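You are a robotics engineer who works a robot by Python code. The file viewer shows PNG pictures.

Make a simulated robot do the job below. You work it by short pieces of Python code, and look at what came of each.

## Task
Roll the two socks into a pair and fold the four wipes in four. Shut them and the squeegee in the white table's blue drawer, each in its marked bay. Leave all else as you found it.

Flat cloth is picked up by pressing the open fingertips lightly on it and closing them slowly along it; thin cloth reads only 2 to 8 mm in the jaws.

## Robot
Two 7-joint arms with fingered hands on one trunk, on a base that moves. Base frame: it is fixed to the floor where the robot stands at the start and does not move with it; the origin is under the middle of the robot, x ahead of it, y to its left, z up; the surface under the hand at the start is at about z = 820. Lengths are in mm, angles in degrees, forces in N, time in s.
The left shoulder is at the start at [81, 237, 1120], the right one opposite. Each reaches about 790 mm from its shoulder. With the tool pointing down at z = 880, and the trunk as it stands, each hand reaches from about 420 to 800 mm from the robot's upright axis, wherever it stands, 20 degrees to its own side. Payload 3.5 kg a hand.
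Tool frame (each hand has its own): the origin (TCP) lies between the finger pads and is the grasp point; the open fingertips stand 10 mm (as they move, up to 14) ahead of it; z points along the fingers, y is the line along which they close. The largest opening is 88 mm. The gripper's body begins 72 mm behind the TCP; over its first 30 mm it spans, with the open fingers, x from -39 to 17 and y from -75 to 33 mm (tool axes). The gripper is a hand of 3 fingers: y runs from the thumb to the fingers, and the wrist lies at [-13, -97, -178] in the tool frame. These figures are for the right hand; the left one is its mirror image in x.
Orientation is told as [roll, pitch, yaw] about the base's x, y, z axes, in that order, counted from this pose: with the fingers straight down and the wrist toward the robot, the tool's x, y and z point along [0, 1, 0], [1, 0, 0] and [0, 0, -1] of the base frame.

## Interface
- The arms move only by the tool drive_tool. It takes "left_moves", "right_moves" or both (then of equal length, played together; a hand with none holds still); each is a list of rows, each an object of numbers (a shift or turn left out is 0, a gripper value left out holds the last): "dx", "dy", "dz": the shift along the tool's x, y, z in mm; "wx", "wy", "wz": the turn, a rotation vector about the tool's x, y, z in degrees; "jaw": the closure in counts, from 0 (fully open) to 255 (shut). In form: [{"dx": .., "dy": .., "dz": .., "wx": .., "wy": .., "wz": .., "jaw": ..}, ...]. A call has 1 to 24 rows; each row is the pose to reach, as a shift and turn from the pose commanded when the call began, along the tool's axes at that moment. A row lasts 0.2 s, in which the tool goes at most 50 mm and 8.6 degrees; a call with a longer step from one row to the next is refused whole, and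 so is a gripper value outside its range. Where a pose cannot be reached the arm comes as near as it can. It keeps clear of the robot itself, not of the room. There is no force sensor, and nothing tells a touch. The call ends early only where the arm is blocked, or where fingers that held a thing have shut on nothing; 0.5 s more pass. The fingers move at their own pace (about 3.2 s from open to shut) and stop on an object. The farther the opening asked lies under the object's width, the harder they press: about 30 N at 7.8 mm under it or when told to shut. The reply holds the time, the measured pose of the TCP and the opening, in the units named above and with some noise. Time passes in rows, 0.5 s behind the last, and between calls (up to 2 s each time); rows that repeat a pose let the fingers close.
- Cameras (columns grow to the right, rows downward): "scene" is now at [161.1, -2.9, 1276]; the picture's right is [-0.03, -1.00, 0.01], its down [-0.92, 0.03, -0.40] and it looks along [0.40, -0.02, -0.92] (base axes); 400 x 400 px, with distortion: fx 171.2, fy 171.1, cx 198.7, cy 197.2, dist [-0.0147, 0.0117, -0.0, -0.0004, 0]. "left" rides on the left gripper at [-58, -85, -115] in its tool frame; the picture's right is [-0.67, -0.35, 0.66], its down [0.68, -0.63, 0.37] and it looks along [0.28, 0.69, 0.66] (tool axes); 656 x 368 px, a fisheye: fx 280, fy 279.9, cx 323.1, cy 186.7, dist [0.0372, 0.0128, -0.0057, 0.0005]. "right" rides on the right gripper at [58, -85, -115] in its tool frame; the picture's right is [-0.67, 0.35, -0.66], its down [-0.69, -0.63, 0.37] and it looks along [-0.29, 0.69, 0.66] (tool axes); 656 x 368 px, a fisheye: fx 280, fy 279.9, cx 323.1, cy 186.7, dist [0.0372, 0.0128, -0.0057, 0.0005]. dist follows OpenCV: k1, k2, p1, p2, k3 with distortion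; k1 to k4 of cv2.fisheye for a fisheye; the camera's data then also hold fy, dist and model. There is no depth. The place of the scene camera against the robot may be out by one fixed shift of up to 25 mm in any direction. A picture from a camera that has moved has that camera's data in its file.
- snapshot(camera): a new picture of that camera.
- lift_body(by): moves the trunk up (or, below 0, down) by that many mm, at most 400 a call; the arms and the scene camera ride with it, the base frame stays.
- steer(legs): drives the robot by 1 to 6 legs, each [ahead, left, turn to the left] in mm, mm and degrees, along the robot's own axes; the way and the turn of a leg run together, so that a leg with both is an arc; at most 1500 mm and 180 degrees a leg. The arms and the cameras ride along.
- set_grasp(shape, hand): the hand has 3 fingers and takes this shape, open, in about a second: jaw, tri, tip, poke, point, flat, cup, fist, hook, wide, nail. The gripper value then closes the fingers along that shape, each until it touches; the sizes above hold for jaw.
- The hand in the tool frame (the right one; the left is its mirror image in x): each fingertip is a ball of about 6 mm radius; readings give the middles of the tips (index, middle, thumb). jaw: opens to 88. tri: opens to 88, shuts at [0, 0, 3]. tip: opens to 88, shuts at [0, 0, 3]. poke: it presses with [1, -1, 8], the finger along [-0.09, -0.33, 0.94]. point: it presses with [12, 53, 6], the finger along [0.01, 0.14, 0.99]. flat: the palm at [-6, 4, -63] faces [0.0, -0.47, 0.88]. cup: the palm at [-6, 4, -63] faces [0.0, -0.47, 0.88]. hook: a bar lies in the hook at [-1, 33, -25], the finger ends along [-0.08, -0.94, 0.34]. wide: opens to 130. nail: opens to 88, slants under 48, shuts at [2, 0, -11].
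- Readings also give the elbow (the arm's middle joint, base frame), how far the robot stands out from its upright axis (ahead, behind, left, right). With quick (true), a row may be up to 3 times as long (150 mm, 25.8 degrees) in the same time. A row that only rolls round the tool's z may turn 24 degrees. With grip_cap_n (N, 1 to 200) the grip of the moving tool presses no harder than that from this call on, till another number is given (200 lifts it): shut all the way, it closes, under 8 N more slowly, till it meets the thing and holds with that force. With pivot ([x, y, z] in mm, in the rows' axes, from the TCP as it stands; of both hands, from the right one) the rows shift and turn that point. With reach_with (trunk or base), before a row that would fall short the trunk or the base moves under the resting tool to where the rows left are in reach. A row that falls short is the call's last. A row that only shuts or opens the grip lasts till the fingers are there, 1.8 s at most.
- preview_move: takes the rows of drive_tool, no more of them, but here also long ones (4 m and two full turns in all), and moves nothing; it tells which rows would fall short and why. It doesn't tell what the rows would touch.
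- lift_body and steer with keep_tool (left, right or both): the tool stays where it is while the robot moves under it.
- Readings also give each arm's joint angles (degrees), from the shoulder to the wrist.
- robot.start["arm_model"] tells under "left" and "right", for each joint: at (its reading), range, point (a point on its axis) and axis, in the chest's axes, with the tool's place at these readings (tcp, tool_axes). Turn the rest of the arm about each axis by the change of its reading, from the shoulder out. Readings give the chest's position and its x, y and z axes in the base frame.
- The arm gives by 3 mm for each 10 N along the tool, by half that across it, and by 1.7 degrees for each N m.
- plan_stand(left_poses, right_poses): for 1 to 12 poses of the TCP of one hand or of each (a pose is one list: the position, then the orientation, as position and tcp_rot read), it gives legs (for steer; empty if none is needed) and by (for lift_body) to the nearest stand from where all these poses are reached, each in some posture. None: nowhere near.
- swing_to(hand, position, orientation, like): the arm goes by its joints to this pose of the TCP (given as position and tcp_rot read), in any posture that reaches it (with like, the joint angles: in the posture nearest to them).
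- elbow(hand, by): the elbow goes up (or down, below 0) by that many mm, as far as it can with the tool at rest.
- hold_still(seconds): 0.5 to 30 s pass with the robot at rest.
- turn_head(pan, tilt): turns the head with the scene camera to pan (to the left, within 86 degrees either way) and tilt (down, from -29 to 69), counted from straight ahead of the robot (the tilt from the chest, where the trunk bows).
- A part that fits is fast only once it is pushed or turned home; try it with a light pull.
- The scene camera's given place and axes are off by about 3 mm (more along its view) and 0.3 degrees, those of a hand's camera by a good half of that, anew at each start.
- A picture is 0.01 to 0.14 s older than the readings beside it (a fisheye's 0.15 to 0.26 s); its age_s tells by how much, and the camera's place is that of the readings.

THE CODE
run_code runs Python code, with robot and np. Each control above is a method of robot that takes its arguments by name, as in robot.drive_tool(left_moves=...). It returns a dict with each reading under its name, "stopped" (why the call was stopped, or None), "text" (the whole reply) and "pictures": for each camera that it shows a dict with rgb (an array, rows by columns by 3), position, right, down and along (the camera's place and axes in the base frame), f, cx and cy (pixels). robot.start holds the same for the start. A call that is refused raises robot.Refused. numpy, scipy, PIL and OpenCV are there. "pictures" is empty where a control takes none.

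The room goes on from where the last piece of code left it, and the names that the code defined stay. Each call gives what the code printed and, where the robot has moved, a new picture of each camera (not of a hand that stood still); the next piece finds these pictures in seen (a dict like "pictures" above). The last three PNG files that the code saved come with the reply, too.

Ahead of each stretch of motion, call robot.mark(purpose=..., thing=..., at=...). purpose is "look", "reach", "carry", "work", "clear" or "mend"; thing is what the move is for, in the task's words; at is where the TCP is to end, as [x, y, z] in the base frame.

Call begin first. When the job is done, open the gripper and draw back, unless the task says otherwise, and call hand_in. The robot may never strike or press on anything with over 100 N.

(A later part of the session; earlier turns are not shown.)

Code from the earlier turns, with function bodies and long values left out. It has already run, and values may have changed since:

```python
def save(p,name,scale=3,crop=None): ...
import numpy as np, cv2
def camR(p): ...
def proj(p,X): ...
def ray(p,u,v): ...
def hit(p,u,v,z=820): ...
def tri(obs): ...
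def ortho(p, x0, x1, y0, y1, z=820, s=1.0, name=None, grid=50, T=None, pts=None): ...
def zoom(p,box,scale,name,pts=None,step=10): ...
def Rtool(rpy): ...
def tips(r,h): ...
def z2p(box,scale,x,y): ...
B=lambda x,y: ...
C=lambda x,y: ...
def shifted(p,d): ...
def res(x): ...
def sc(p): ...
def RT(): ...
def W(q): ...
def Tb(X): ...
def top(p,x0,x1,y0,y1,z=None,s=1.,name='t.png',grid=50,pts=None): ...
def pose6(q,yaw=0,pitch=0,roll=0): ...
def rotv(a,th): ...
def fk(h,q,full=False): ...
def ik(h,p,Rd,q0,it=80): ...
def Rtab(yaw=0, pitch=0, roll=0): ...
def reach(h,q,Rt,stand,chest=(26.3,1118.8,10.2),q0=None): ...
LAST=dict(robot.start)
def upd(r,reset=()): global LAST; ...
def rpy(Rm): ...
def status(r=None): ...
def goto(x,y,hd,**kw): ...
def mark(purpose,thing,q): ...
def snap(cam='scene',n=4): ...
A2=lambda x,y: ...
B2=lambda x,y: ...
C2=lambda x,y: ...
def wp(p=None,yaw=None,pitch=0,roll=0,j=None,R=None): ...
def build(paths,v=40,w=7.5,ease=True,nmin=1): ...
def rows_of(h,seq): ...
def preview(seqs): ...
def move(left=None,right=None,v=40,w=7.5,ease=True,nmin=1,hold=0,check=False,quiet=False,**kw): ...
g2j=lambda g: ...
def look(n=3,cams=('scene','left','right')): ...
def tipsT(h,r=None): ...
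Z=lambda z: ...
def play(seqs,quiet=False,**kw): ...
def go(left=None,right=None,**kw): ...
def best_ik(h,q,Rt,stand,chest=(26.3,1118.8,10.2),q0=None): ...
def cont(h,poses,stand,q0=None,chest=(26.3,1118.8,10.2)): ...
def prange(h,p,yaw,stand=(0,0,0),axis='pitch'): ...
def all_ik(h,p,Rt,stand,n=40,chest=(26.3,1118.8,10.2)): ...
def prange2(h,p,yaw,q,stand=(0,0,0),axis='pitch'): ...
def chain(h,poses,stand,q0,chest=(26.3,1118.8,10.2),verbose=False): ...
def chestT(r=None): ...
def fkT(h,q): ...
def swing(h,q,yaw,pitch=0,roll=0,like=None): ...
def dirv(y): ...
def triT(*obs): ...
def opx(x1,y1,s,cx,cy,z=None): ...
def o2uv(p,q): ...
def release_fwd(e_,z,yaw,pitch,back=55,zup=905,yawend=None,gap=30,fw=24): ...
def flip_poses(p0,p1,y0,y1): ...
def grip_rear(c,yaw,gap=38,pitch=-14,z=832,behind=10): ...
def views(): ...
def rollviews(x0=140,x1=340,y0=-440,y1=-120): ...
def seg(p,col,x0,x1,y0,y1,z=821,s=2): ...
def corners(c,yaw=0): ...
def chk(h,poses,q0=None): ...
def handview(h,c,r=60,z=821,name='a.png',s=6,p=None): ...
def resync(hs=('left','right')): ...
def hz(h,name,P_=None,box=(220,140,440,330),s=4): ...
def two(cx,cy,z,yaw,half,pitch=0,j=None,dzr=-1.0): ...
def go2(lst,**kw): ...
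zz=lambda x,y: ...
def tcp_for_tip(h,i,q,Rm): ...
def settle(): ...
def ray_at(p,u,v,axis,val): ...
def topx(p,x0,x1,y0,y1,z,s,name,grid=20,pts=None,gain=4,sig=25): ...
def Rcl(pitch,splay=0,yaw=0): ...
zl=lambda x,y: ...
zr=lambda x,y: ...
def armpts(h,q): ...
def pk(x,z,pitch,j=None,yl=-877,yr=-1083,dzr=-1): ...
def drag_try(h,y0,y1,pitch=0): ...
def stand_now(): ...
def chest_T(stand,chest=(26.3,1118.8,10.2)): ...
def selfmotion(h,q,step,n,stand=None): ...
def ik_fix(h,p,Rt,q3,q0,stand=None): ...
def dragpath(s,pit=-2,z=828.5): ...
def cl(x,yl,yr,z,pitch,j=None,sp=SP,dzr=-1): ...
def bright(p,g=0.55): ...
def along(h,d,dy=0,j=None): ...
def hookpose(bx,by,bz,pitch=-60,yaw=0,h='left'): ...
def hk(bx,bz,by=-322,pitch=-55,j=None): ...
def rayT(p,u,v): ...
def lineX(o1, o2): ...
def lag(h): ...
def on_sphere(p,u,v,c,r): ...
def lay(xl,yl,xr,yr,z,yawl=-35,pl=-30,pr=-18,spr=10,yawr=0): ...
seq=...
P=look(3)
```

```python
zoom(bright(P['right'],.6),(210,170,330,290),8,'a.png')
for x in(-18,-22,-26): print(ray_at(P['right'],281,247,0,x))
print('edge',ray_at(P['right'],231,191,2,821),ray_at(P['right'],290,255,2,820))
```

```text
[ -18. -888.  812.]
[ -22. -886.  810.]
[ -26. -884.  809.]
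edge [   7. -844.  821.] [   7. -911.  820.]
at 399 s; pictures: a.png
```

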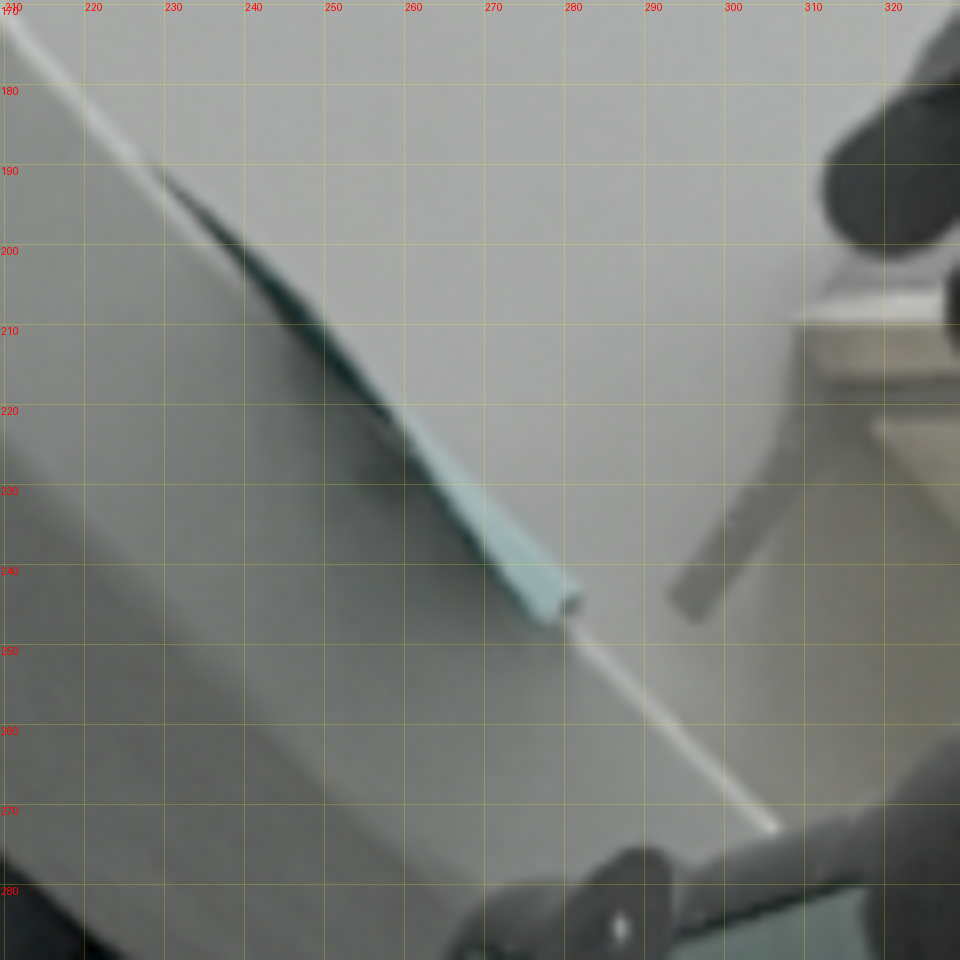

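```python
Rq=Rcl(-75,-8)
go(right=[wp((-5,-877,813),R=Rq,j=g2j(46)),wp((-8,-877,817),R=Rq,j=g2j(26)),wp((-9,-877,821),R=Rq,j=255)],v=20,hold=2,grip_cap_n=14)
P=look(3)
zoom(bright(P['right'],.6),(210,170,380,300),6,'a.png',step=0)
```

```text
t 404.1 stopped None stand [-550. -865.] 0.2 chest z 1118.4
  left [  80.6 -706.7  858.2] cmd [  80. -708.  858.] rpy [  0.2 -34.8 -25.2] gap 3.8 [[-4.7, 5.5, 2.3], [8.6, 6.3, 1.9], [-0.3, -1.4, 0.2]] q [31, 18, -5, 98, 46, -51, 3]
  right [  -8.6 -876.2  821.5] cmd [  -9. -877.  821.] rpy [ -8.6 -74.9   0.8] gap 4.6 [[4.7, 4.1, 2.8], [-8.1, 5.3, 1.7], [-0.9, -1.6, -0.2]] q [40, 12, -68, 78, -52, -99, 134]
at 404 s; pictures: scene, right, a.png
```

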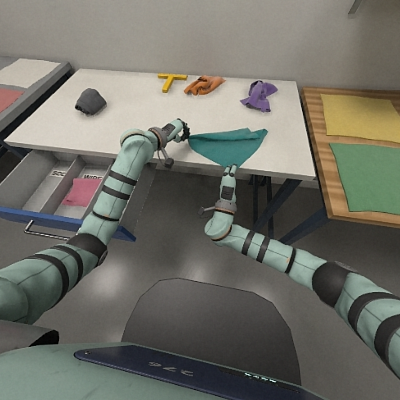

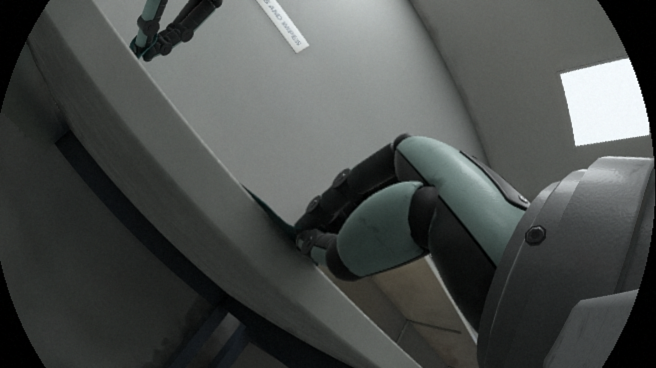

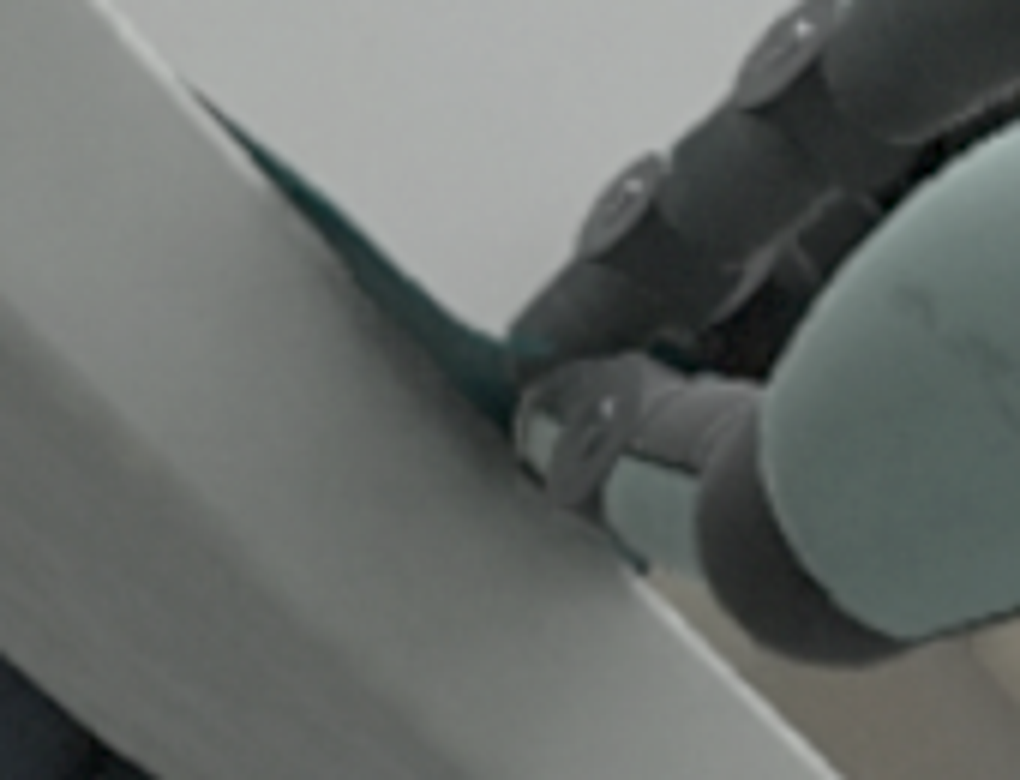

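```python
mark('work','teal wipe: hang it open',(20,-865,1090))
L=[wp((72,-722,910),-20,-34),wp((45,-745,1000),R=Rcl(-28,-6,-8)),wp((20,-759,1090),R=Rcl(-22,-10))]
R_=[wp((5,-900,885),R=Rcl(-58,-2)),wp((22,-945,995),R=Rcl(-34,10)),wp((20,-971,1090),R=Rcl(-22,18))]
go(L,R_,v=32)
P=look(1); P=look(3)
save(bright(P['scene'],.7),'s.png',4,(110,0,330,220))
save(bright(P['right'],.6),'r.png',1.6)
save(bright(P['left'],.6),'l.png',1.6)
```

```text
t 407.5 stopped None stand [-550. -865.] 0.2 chest z 1118.1
  left [  20.  -758.2 1089.4] cmd [  20. -759. 1090.] rpy [ -9.9 -22.1  -0.1] gap 3.6 [[-4.7, 5.5, 2.3], [9.7, 4.6, 1.7], [-0.3, -1.4, 0.2]] q [62, 12, -4, 117, 59, -135, 78]
  right [  20.  -970.9 1090.6] cmd [  20. -971. 1090.] rpy [ 18. -22.   0.] gap 2.4 [[3.5, 5.5, 2.3], [-8.1, 5.3, 1.7], [-1.0, -0.8, 0.6]] q [64, 39, -18, 118, 70, -111, 92]
at 410 s; pictures: scene, right, left, s.png, r.png, l.png
```

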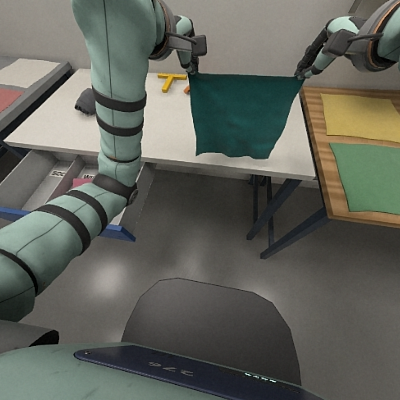

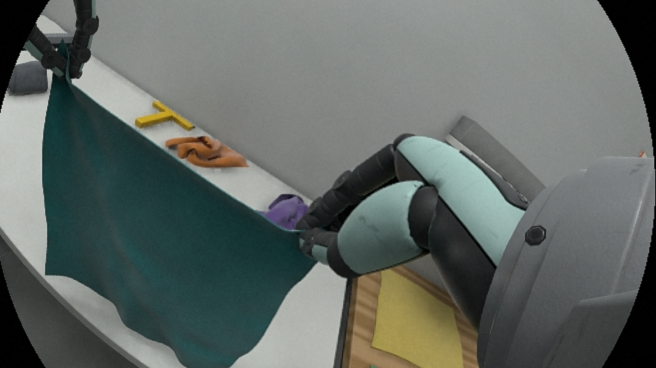

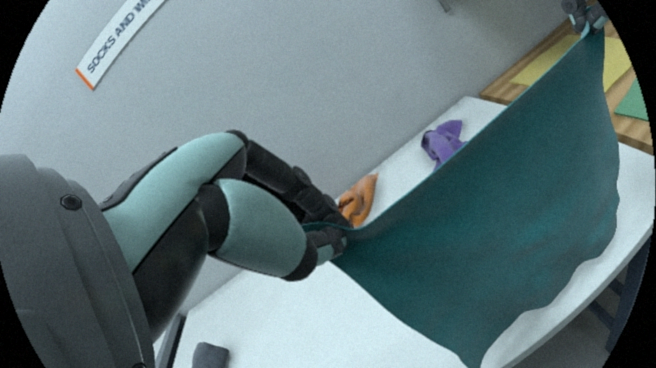

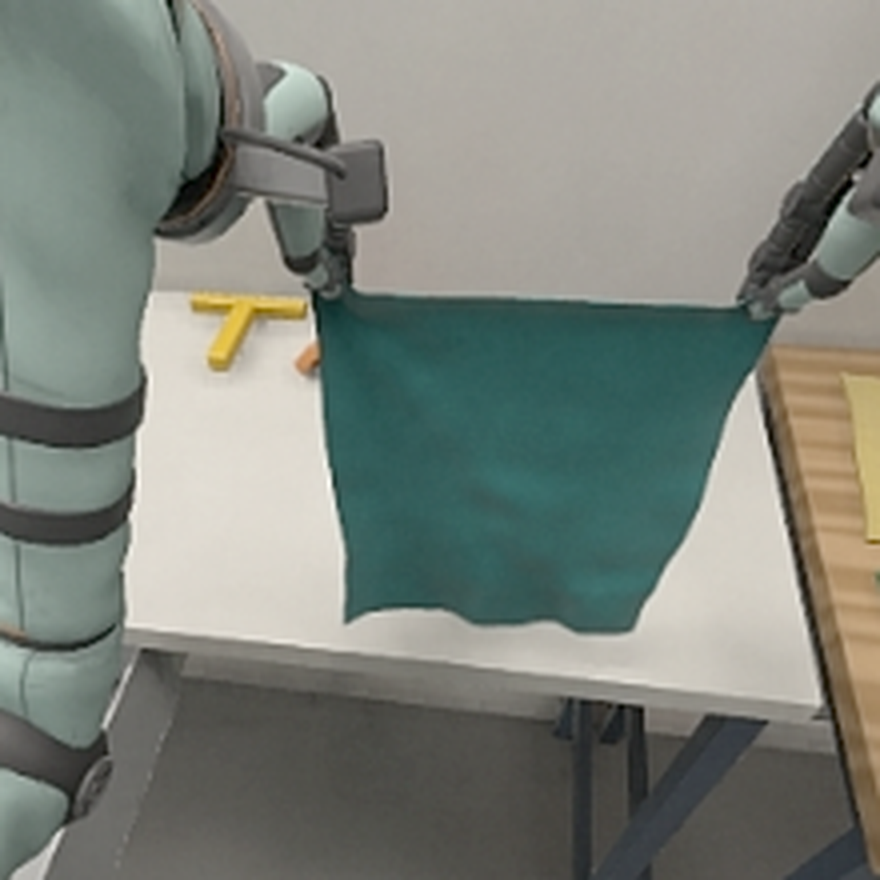

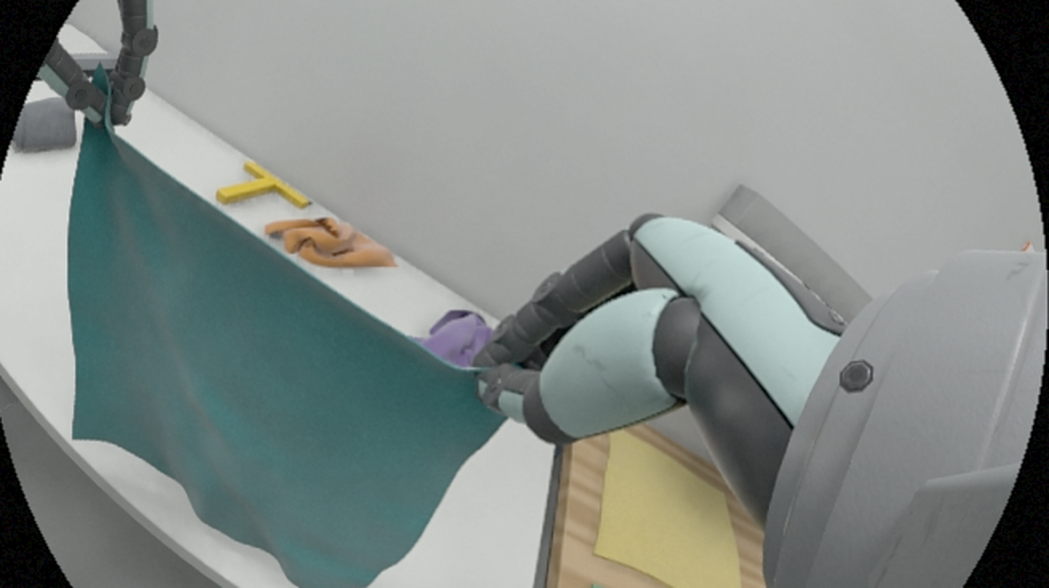

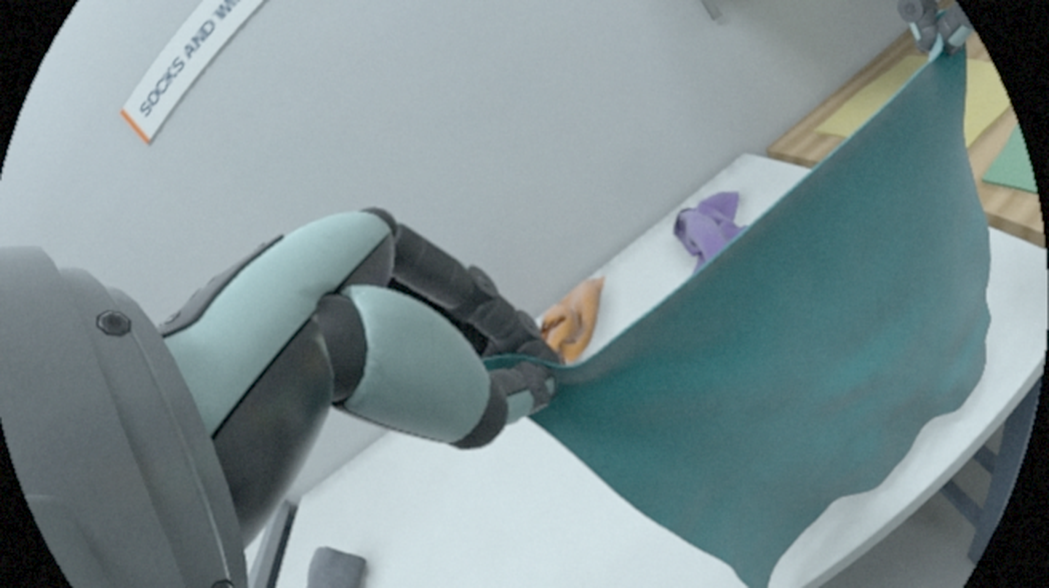

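```python
def tk(x,z,pitch,j=None,yl=-759,yr=-971,sl=-10,sr=18): return wp((x,yl,z),R=Rcl(pitch,sl),j=j),wp((x,yr,z-1),R=Rcl(pitch,sr),j=j)
mark('work','teal wipe: first fold',(25,-865,842))
go2([tk(-32,1066,-26),tk(-36,1018,-28),tk(22,1010,-24),tk(72,976,-20),tk(122,942,-20),tk(158,924,-20)],v=30)
P=look(3)
top(P['scene'],-60,220,-1040,-690,s=2.8,name='a.png',grid=20)
c=seg(P['scene'],'teal',-40,110,-1040,-700); print(corners(c))
save(bright(P['right'],.6),'r.png',1.2)
print(armpts('left',LAST['left_joint angles'])[3])
```

```text
t 412.4 stopped None stand [-550. -865.] 0.2 chest z 1118.9
  left [ 157.9 -758.   923.8] cmd [ 158. -759.  924.] rpy [-10.  -20.    0.1] gap 3.6 [[-4.7, 5.5, 2.3], [9.7, 4.6, 1.7], [0.6, -0.2, -0.2]] q [59, 22, -21, 80, 35, -75, 58]
  right [ 157.8 -970.6  922.8] cmd [ 158. -971.  923.] rpy [ 17.9 -20.2   0.2] gap 2.4 [[3.5, 5.5, 2.3], [-8.1, 5.3, 1.7], [-1.0, -0.8, 0.6]] q [60, 31, -29, 81, 44, -63, 63]
{'FL': array([ 110. , -748.5]), 'FR': array([ 110., -993.]), 'NL': array([ -10.5, -744.5]), 'NR': array([ -31. , -978.5])}
[-223. -575.  950.]
at 413 s; pictures: scene, right, left, a.png, r.png
```

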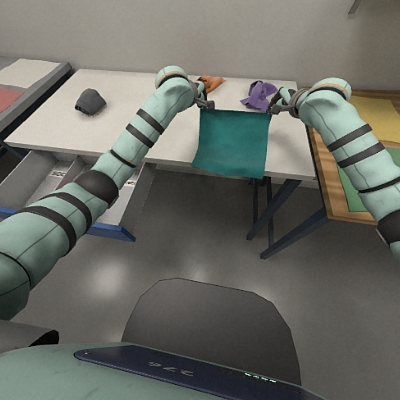

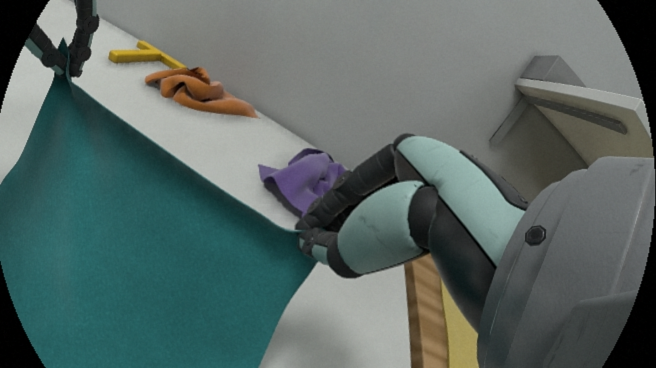

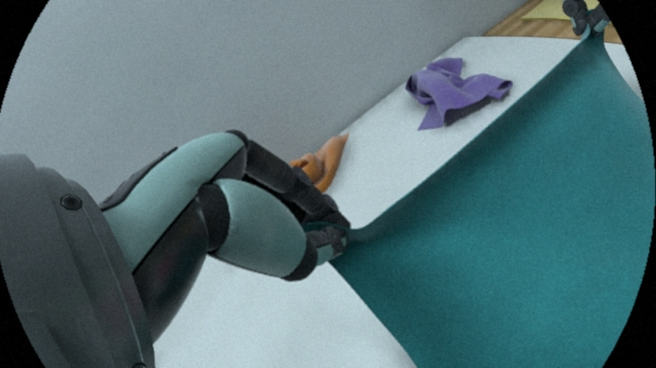

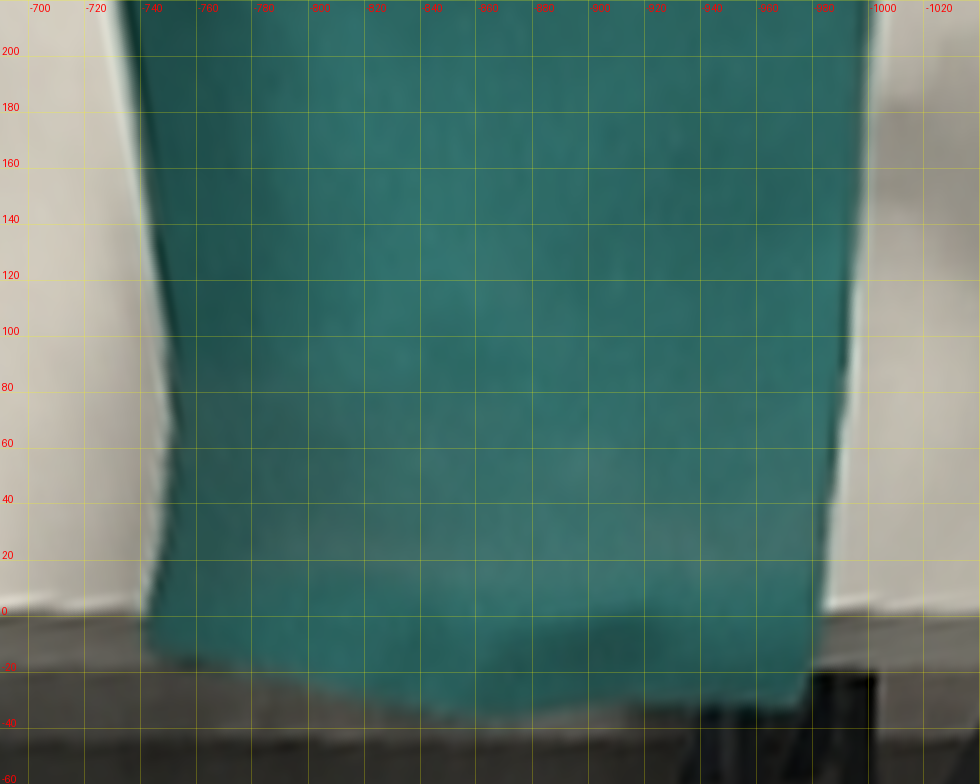

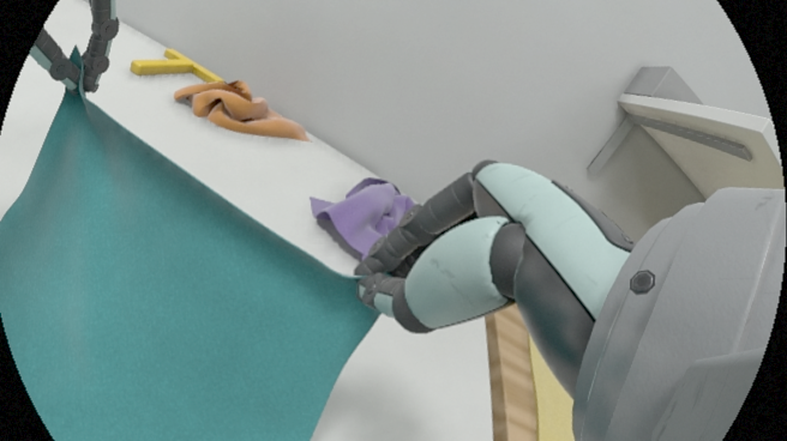

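```python
def tk2(xl,xr,z,pitch,j=None,yl=-759,yr=-971,sl=-10,sr=18): return wp((xl,yl,z),R=Rcl(pitch,sl),j=j),wp((xr,yr,z-1),R=Rcl(pitch,sr),j=j)
go2([tk2(176,190,922,-22)],v=16)
P=look(3)
top(P['scene'],-60,220,-1040,-690,s=2.8,name='a.png',grid=20)
c=seg(P['scene'],'teal',-40,110,-1040,-700); print(corners(c))
```

```text
t 414.5 stopped None stand [-550. -865.] 0.2 chest z 1118.9
  left [ 175.5 -758.3  922.2] cmd [ 176. -759.  922.] rpy [-10.2 -21.9   0.2] gap 3.6 [[-4.7, 5.5, 2.3], [9.7, 4.6, 1.7], [0.0, -0.5, -0.1]] q [60, 21, -21, 76, 33, -69, 56]
  right [ 190.6 -970.   921.3] cmd [ 190. -971.  921.] rpy [ 17.9 -21.9   0.3] gap 2.4 [[3.5, 5.5, 2.3], [-8.1, 5.3, 1.7], [-1.0, -0.8, 0.6]] q [64, 29, -30, 70, 43, -55, 57]
{'FL': array([ 110., -754.]), 'FR': array([ 110. , -992.5]), 'NL': array([  26., -752.]), 'NR': array([  22.5, -990. ])}
at 414 s; pictures: scene, right, left, a.png
```

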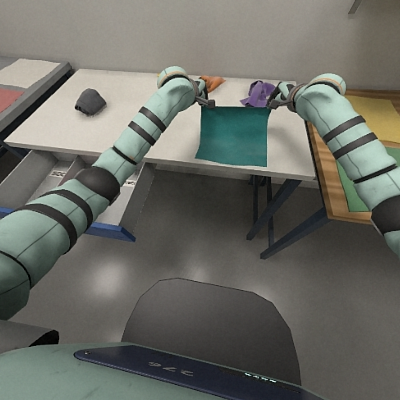

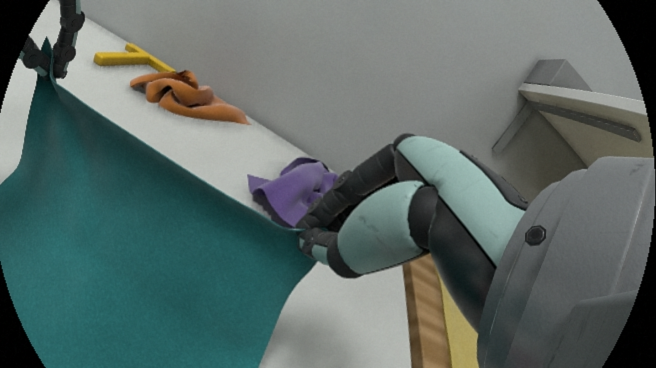

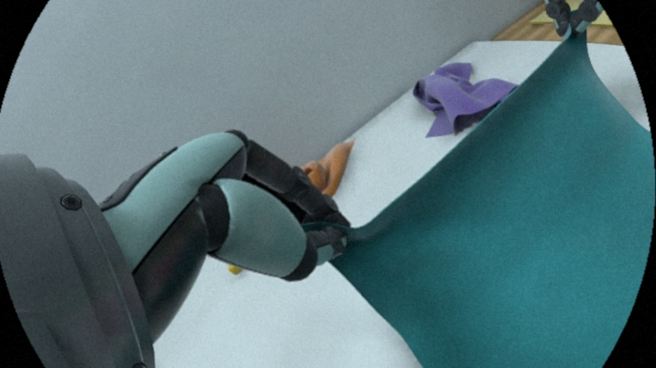

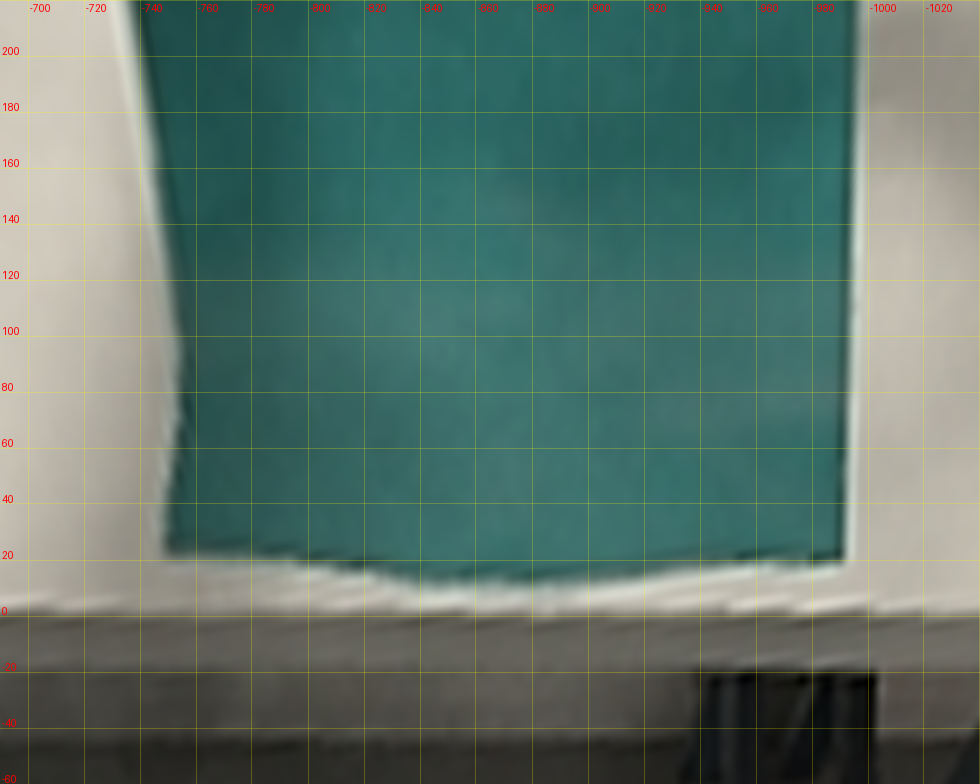

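```python
Y=dict(yl=-763,yr=-976)
go2([tk2(140,146,920,-26,yl=-760,yr=-972),tk2(104,102,904,-36,yl=-761,yr=-974),tk2(72,64,878,-48,**Y),tk2(50,39,852,-57,**Y)],v=26)
P=look(3)
top(P['scene'],-60,220,-1040,-690,s=2.8,name='a.png',grid=20)
save(bright(P['right'],.6),'r.png',1.5)
save(bright(P['left'],.6),'l.png',1.5)
print(armpts('left',LAST['left_joint angles'])[3:6])
```

```text
t 417.3 stopped None stand [-550. -865.] 0.2 chest z 1118.2
  left [  50.6 -762.6  852. ] cmd [  50. -763.  852.] rpy [ -9.9 -56.9   0.1] gap 3.6 [[-4.7, 5.5, 2.3], [9.7, 4.6, 1.7], [0.0, -0.5, -0.1]] q [22, 14, -24, 100, -47, -30, 81]
  right [  39.  -975.7  851.6] cmd [  39. -976.  851.] rpy [ 18.  -56.9   0.1] gap 2.2 [[4.6, 3.8, 1.6], [-8.7, 3.7, 1.5], [-1.0, -0.8, 0.6]] q [18, 15, -19, 102, -38, -17, 71]
[[-395. -574.  827.]
 [-310. -618.  822.]
 [-150. -720.  868.]]
at 417 s; pictures: scene, right, left, a.png, r.png, l.png
```

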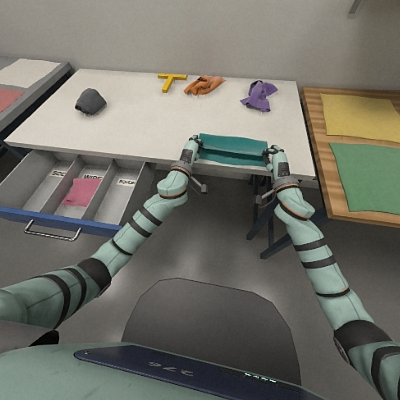

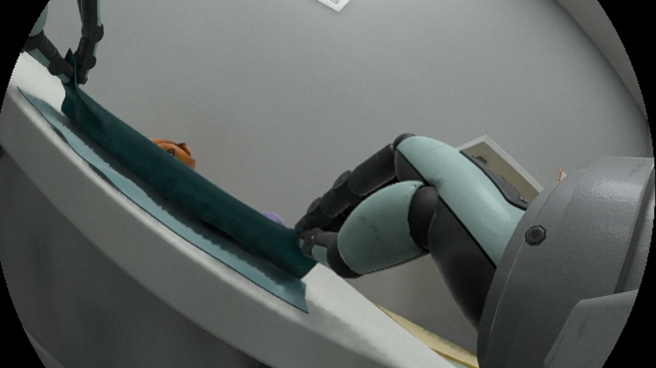

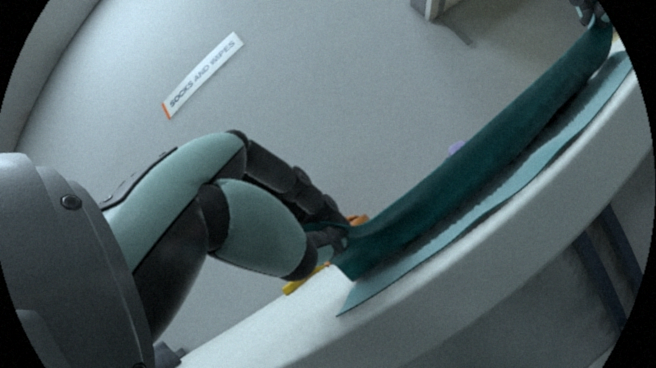

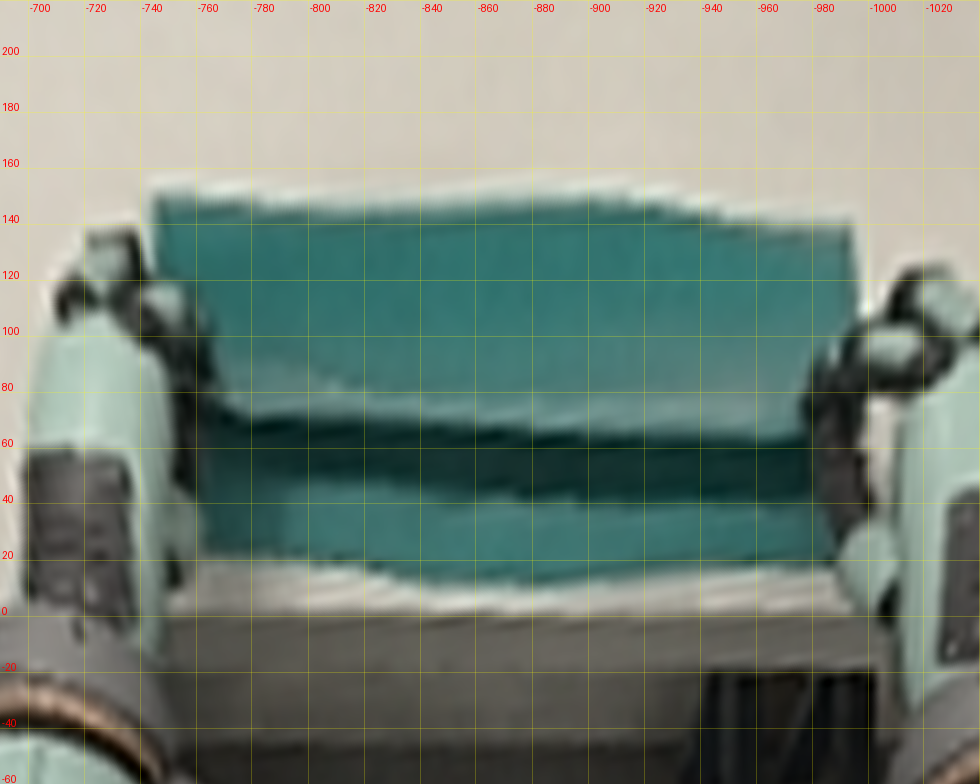

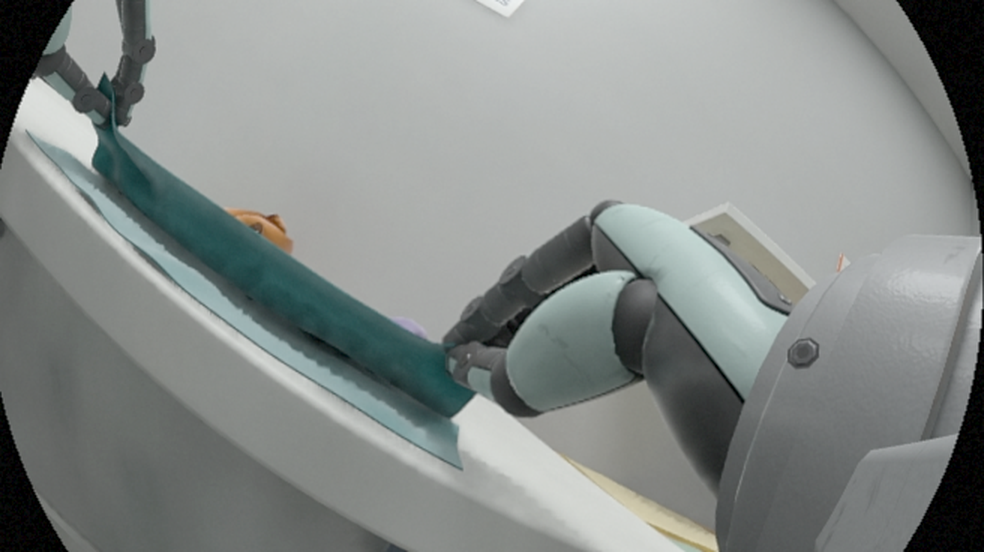

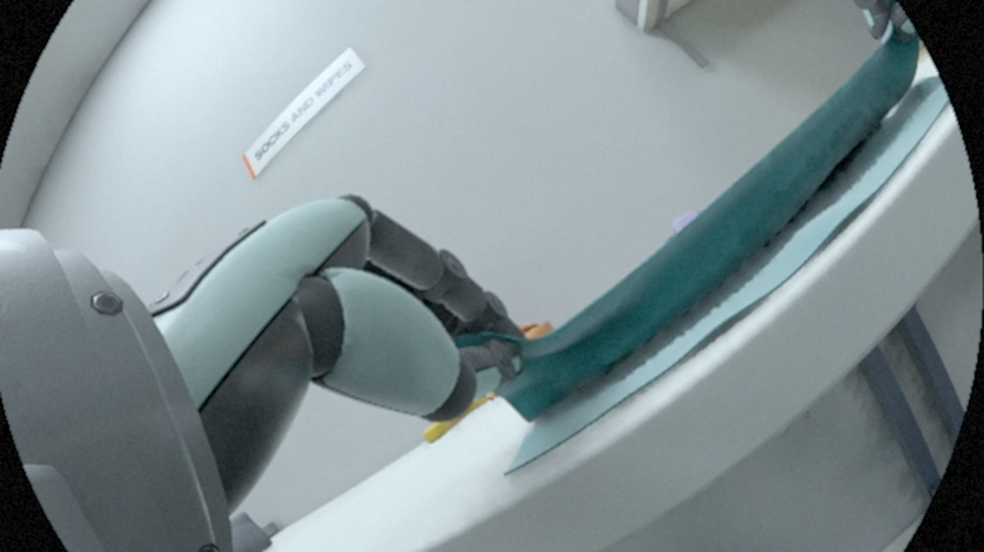

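```python
r=robot.elbow(hand='left',by=80); upd(r)
go2([tk2(37,26,841,-58,**Y)],v=16,quiet=True)
mark('clear','teal wipe',(35,-730,850))
go2([tk2(39,28,845,-56,j=g2j(16),**Y)],hold=1,grip_cap_n=200,quiet=True)
go2([tk2(38,27,848,-52,j=g2j(20),yl=-738,yr=-1001),tk2(30,22,862,-48,j=g2j(30),yl=-718,yr=-1022)],v=16)
P=look(3)
top(P['scene'],-60,220,-1040,-690,s=2.8,name='a.png',grid=20)
save(bright(P['right'],.6),'r.png',1.5)
save(bright(P['left'],.6),'l.png',1.5)
print(armpts('left',LAST['left_joint angles'])[3:6])
```

```text
t 422.5 stopped None stand [-550. -865.] 0.2 chest z 1118.3
  left [  30.3 -718.1  861.7] cmd [  30. -718.  862.] rpy [-10.2 -47.9   0.2] gap 28.8 [[-4.5, 19.9, 4.0], [8.7, 20.2, 2.4], [0.5, -20.1, 2.3]] q [38, 48, -51, 112, -18, -62, 112]
  right [   21.7 -1021.8   862.2] cmd [   22. -1022.   861.] rpy [ 18.4 -48.1  -0.3] gap 30.0 [[5.1, 21.0, 2.9], [-8.9, 20.4, 3.4], [-0.4, -21.8, 1.3]] q [19, 33, -24, 112, -13, -33, 74]
[[-325. -437.  932.]
 [-261. -505.  912.]
 [-166. -675.  908.]]
at 422 s; pictures: scene, right, left, a.png, r.png, l.png
```

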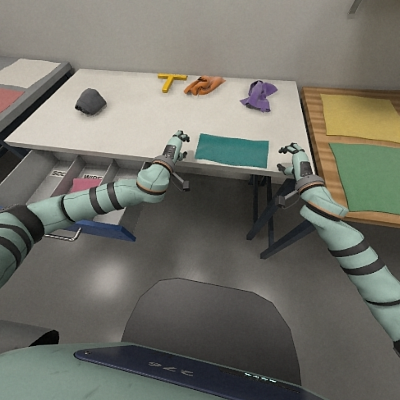

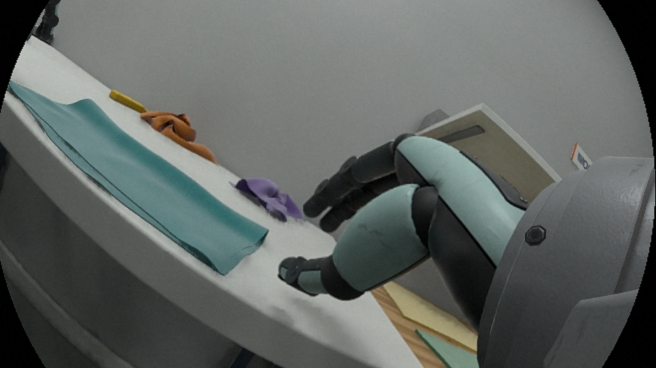

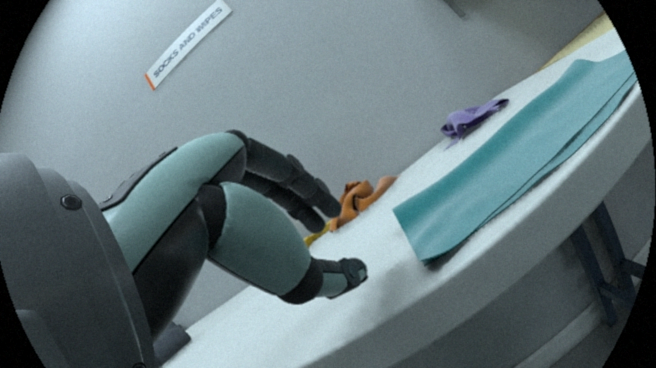

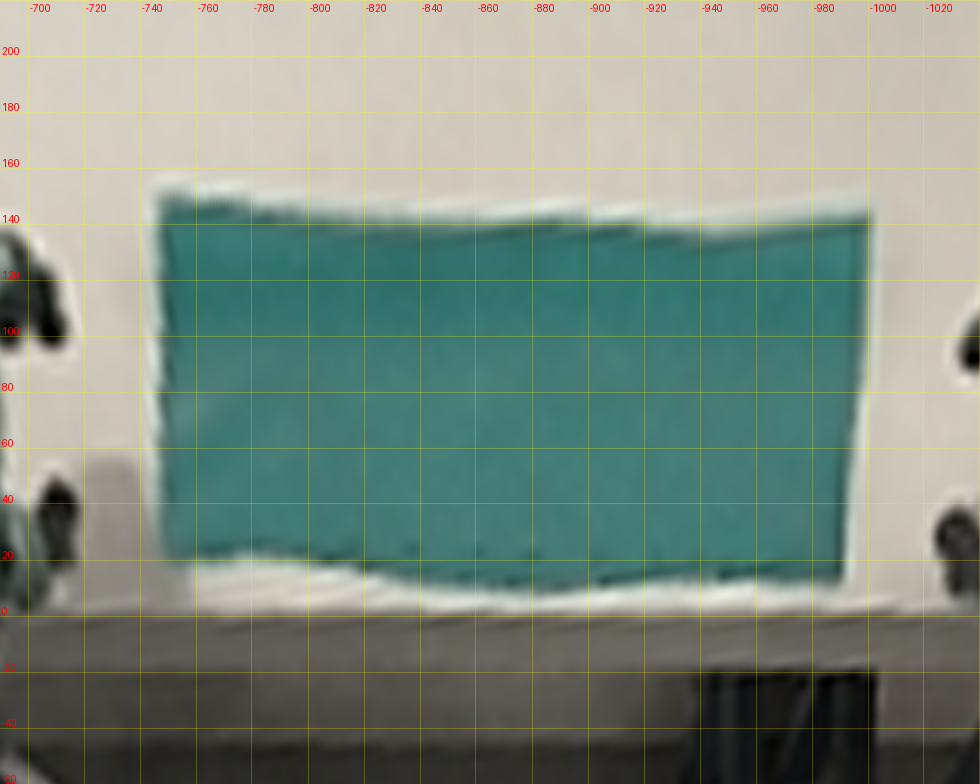

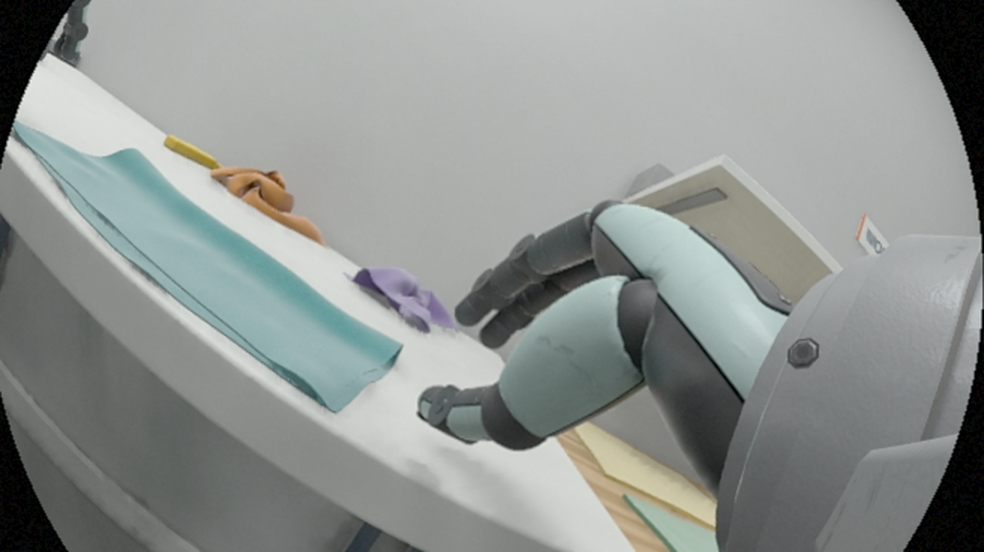

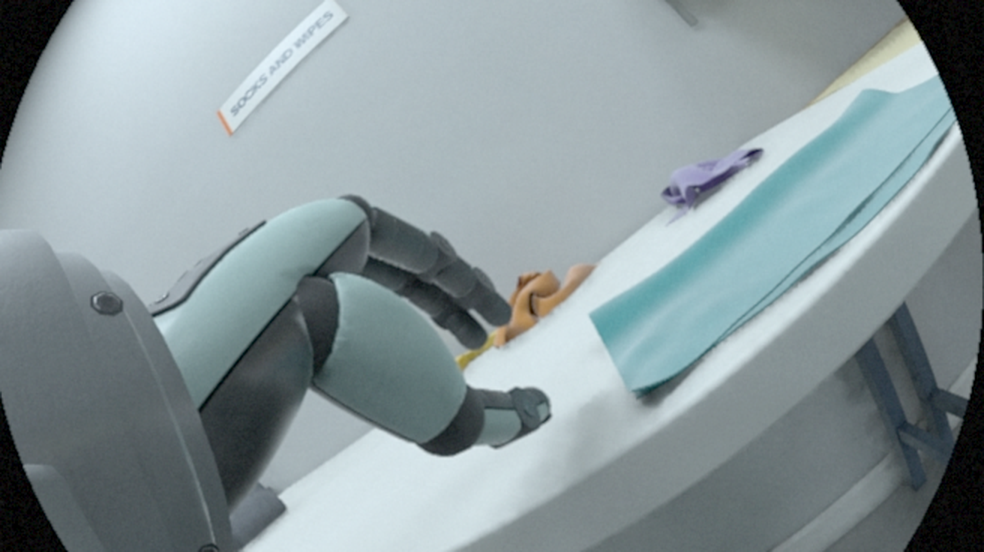

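```python
def turnpath(h,c,y0,dyaw,end,sp=0,z=828,pit=-1):
    ws=[wp((c[0]-8,c[1]+(70 if h=='left' else -70),890),R=Rcl(-24,sp/2,y0/2),j=g2j(64)),wp((c[0],c[1],850),R=Rcl(pit,sp,y0),j=0),wp((c[0],c[1],z),R=Rcl(pit,sp,y0))]
    for f,bx in((.25,22),(.55,28),(.85,12),(1,0)):
        p=np.array(c)+(np.array(end)-np.array(c))*f+np.array([bx,0]); ws.append(wp((*p,z),R=Rcl(pit,sp,y0+dyaw*f)))
    return ws
def simq(h,ws,q0=None):
    q0=LAST[h+'_joint angles'] if q0 is None else q0; worst=0; m6=999
    for p,Rm,j in build({h:ws})[h]:
        q0,e,mg=best_ik(h,p,Rm,stand_now(),q0=q0); worst=max(worst,e); m6=min(m6,abs(q0[5]))
    return round(worst,1),round(m6),np.round(q0)
for h,y0,dy in[('right',70,-90),('right',60,-90),('right',90,-90),('left',-70,90),('left',-60,90),('left',-90,90)]:
    ws=turnpath(h,(76,-870),y0,dy,(93,-875))
    s=-1 if h=='left' else 1
    aft=[wp((88,-875,860),R=Rcl(-5,0,y0+dy)),wp((-20,-875-s*55,880),R=Rcl(-40,s*10)),wp((-58,-875-s*60,834),R=Rcl(-62,s*20)),wp((-6,-875-s*43,811),R=Rcl(-75,s*20))]
    print(h,y0,preview(build({h:ws}))['text'].split('\n')[0][:90],'||',preview(build({h:ws+aft}))['text'].split('\n')[0][:90],simq(h,ws),simq(h,ws+aft))
```

```text
right 70 every row is in reach || every row is in reach (np.float64(0.2), 34, array([ 102.,   18., -106.,   61.,   86.,  -73.,  119.])) (np.float64(0.3), 34, array([  57.,   34.,  -96.,   86.,  -42., -100.,  169.]))
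right 60 every row is in reach || every row is in reach (np.float64(0.2), 36, array([ 91.,  15., -82.,  55.,  76., -94., 125.])) (np.float64(0.1), 36, array([  57.,   34.,  -96.,   86.,  -42., -100.,  169.]))
right 90 right hand would fall short: row 21, 22, 23, 24 (row 21: joint 3, 7 at its end (1 is at th || right hand would fall short: row 15, 16, 17, 18, 19, 20 (row 15: joint 3, 7 at its end (1  (np.float64(50.3), 5, array([ 120.,   11., -144.,   67.,   98.,  -28.,  102.])) (np.float64(43.9), 3, array([  57.,   34.,  -96.,   86.,  -42., -100.,  169.]))
left -70 left hand would fall short: row 18, 19, 20, 21, 22, 23, 24 (row 18: joint 3, 7 at its end  || left hand would fall short: row 13, 14, 15, 16, 17, 18, 19, 20 (row 13: joint 3, 7 at its  (np.float64(48.7), 8, array([ 118.,    2., -144.,   55.,  120.,  -47.,  111.])) (np.float64(56.5), 3, array([  59.,   30.,  -98.,   84.,  -39., -101.,  169.]))
left -60 every row is in reach || every row is in reach (np.float64(0.3), 24, array([ 112.,    3., -131.,   48.,  114.,  -65.,  121.])) (np.float64(0.3), 23, array([  59.,   30.,  -98.,   84.,  -39., -101.,  169.]))
left -90 left hand would fall short: row 21, 22, 23, 24 (row 21: joint 3, 7 at its end (1 is at the || left hand would fall short: row 15, 16, 17, 18, 19, 20 (row 15: joint 3, 7 at its end (1 i (np.float64(52.8), 2, array([ 119.,    8., -143.,   63.,  104.,  -30.,   98.])) (np.float64(51.5), 1, array([  59.,   30.,  -98.,   84.,  -39., -101.,  169.]))
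at 422 s; pictures: scene
```

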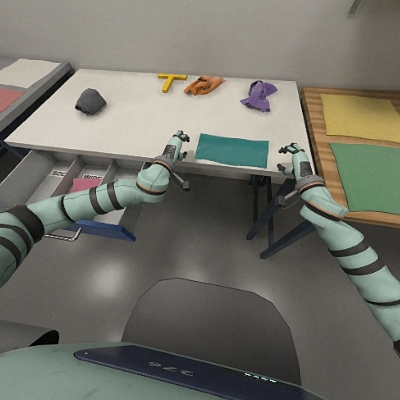

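```python
mark('work','teal wipe: turn it for the second fold',(93,-875,828))
ws=turnpath('right',(76,-870),65,-92,(93,-875))
Lw=[wp((-30,-735,872),R=Rcl(-52,-14),j=g2j(50))]+[wp((-75,-770,850),R=Rcl(-62,-20),j=g2j(62))]*(len(ws)-1)
go(Lw,ws,v=[40,40,14,25,25,25,25],w=7)
P=look(3)
top(P['scene'],-80,260,-1040,-700,s=2.8,name='a.png',grid=20,pts=tipsT('right'))
top(P['right'],-80,260,-1040,-700,z=824,s=2.8,name='b.png',grid=20,pts=tipsT('right'))
save(bright(P['left'],.7),'l.png',1.5)
```

```text
t 429.5 stopped None stand [-550. -865.] 0.2 chest z 1118.7
  left [ -74.8 -768.9  849.6] cmd [ -75. -770.  850.] rpy [-20.2 -61.7   0.3] gap 61.2 [[-4.9, 36.8, 3.3], [11.2, 35.7, 3.3], [0.0, -37.0, 2.4]] q [24, 44, -59, 118, -56, -63, 130]
  right [  93.4 -874.5  828.6] cmd [  93. -875.  828.] rpy [ -0.   -1.  -26.8] gap 81.6 [[5.0, 49.1, 2.0], [-8.7, 50.0, 4.2], [-0.2, -50.3, 1.1]] q [92, 17, -84, 58, 77, -92, 124]
at 433 s; pictures: scene, right, left, a.png, b.png, l.png
```

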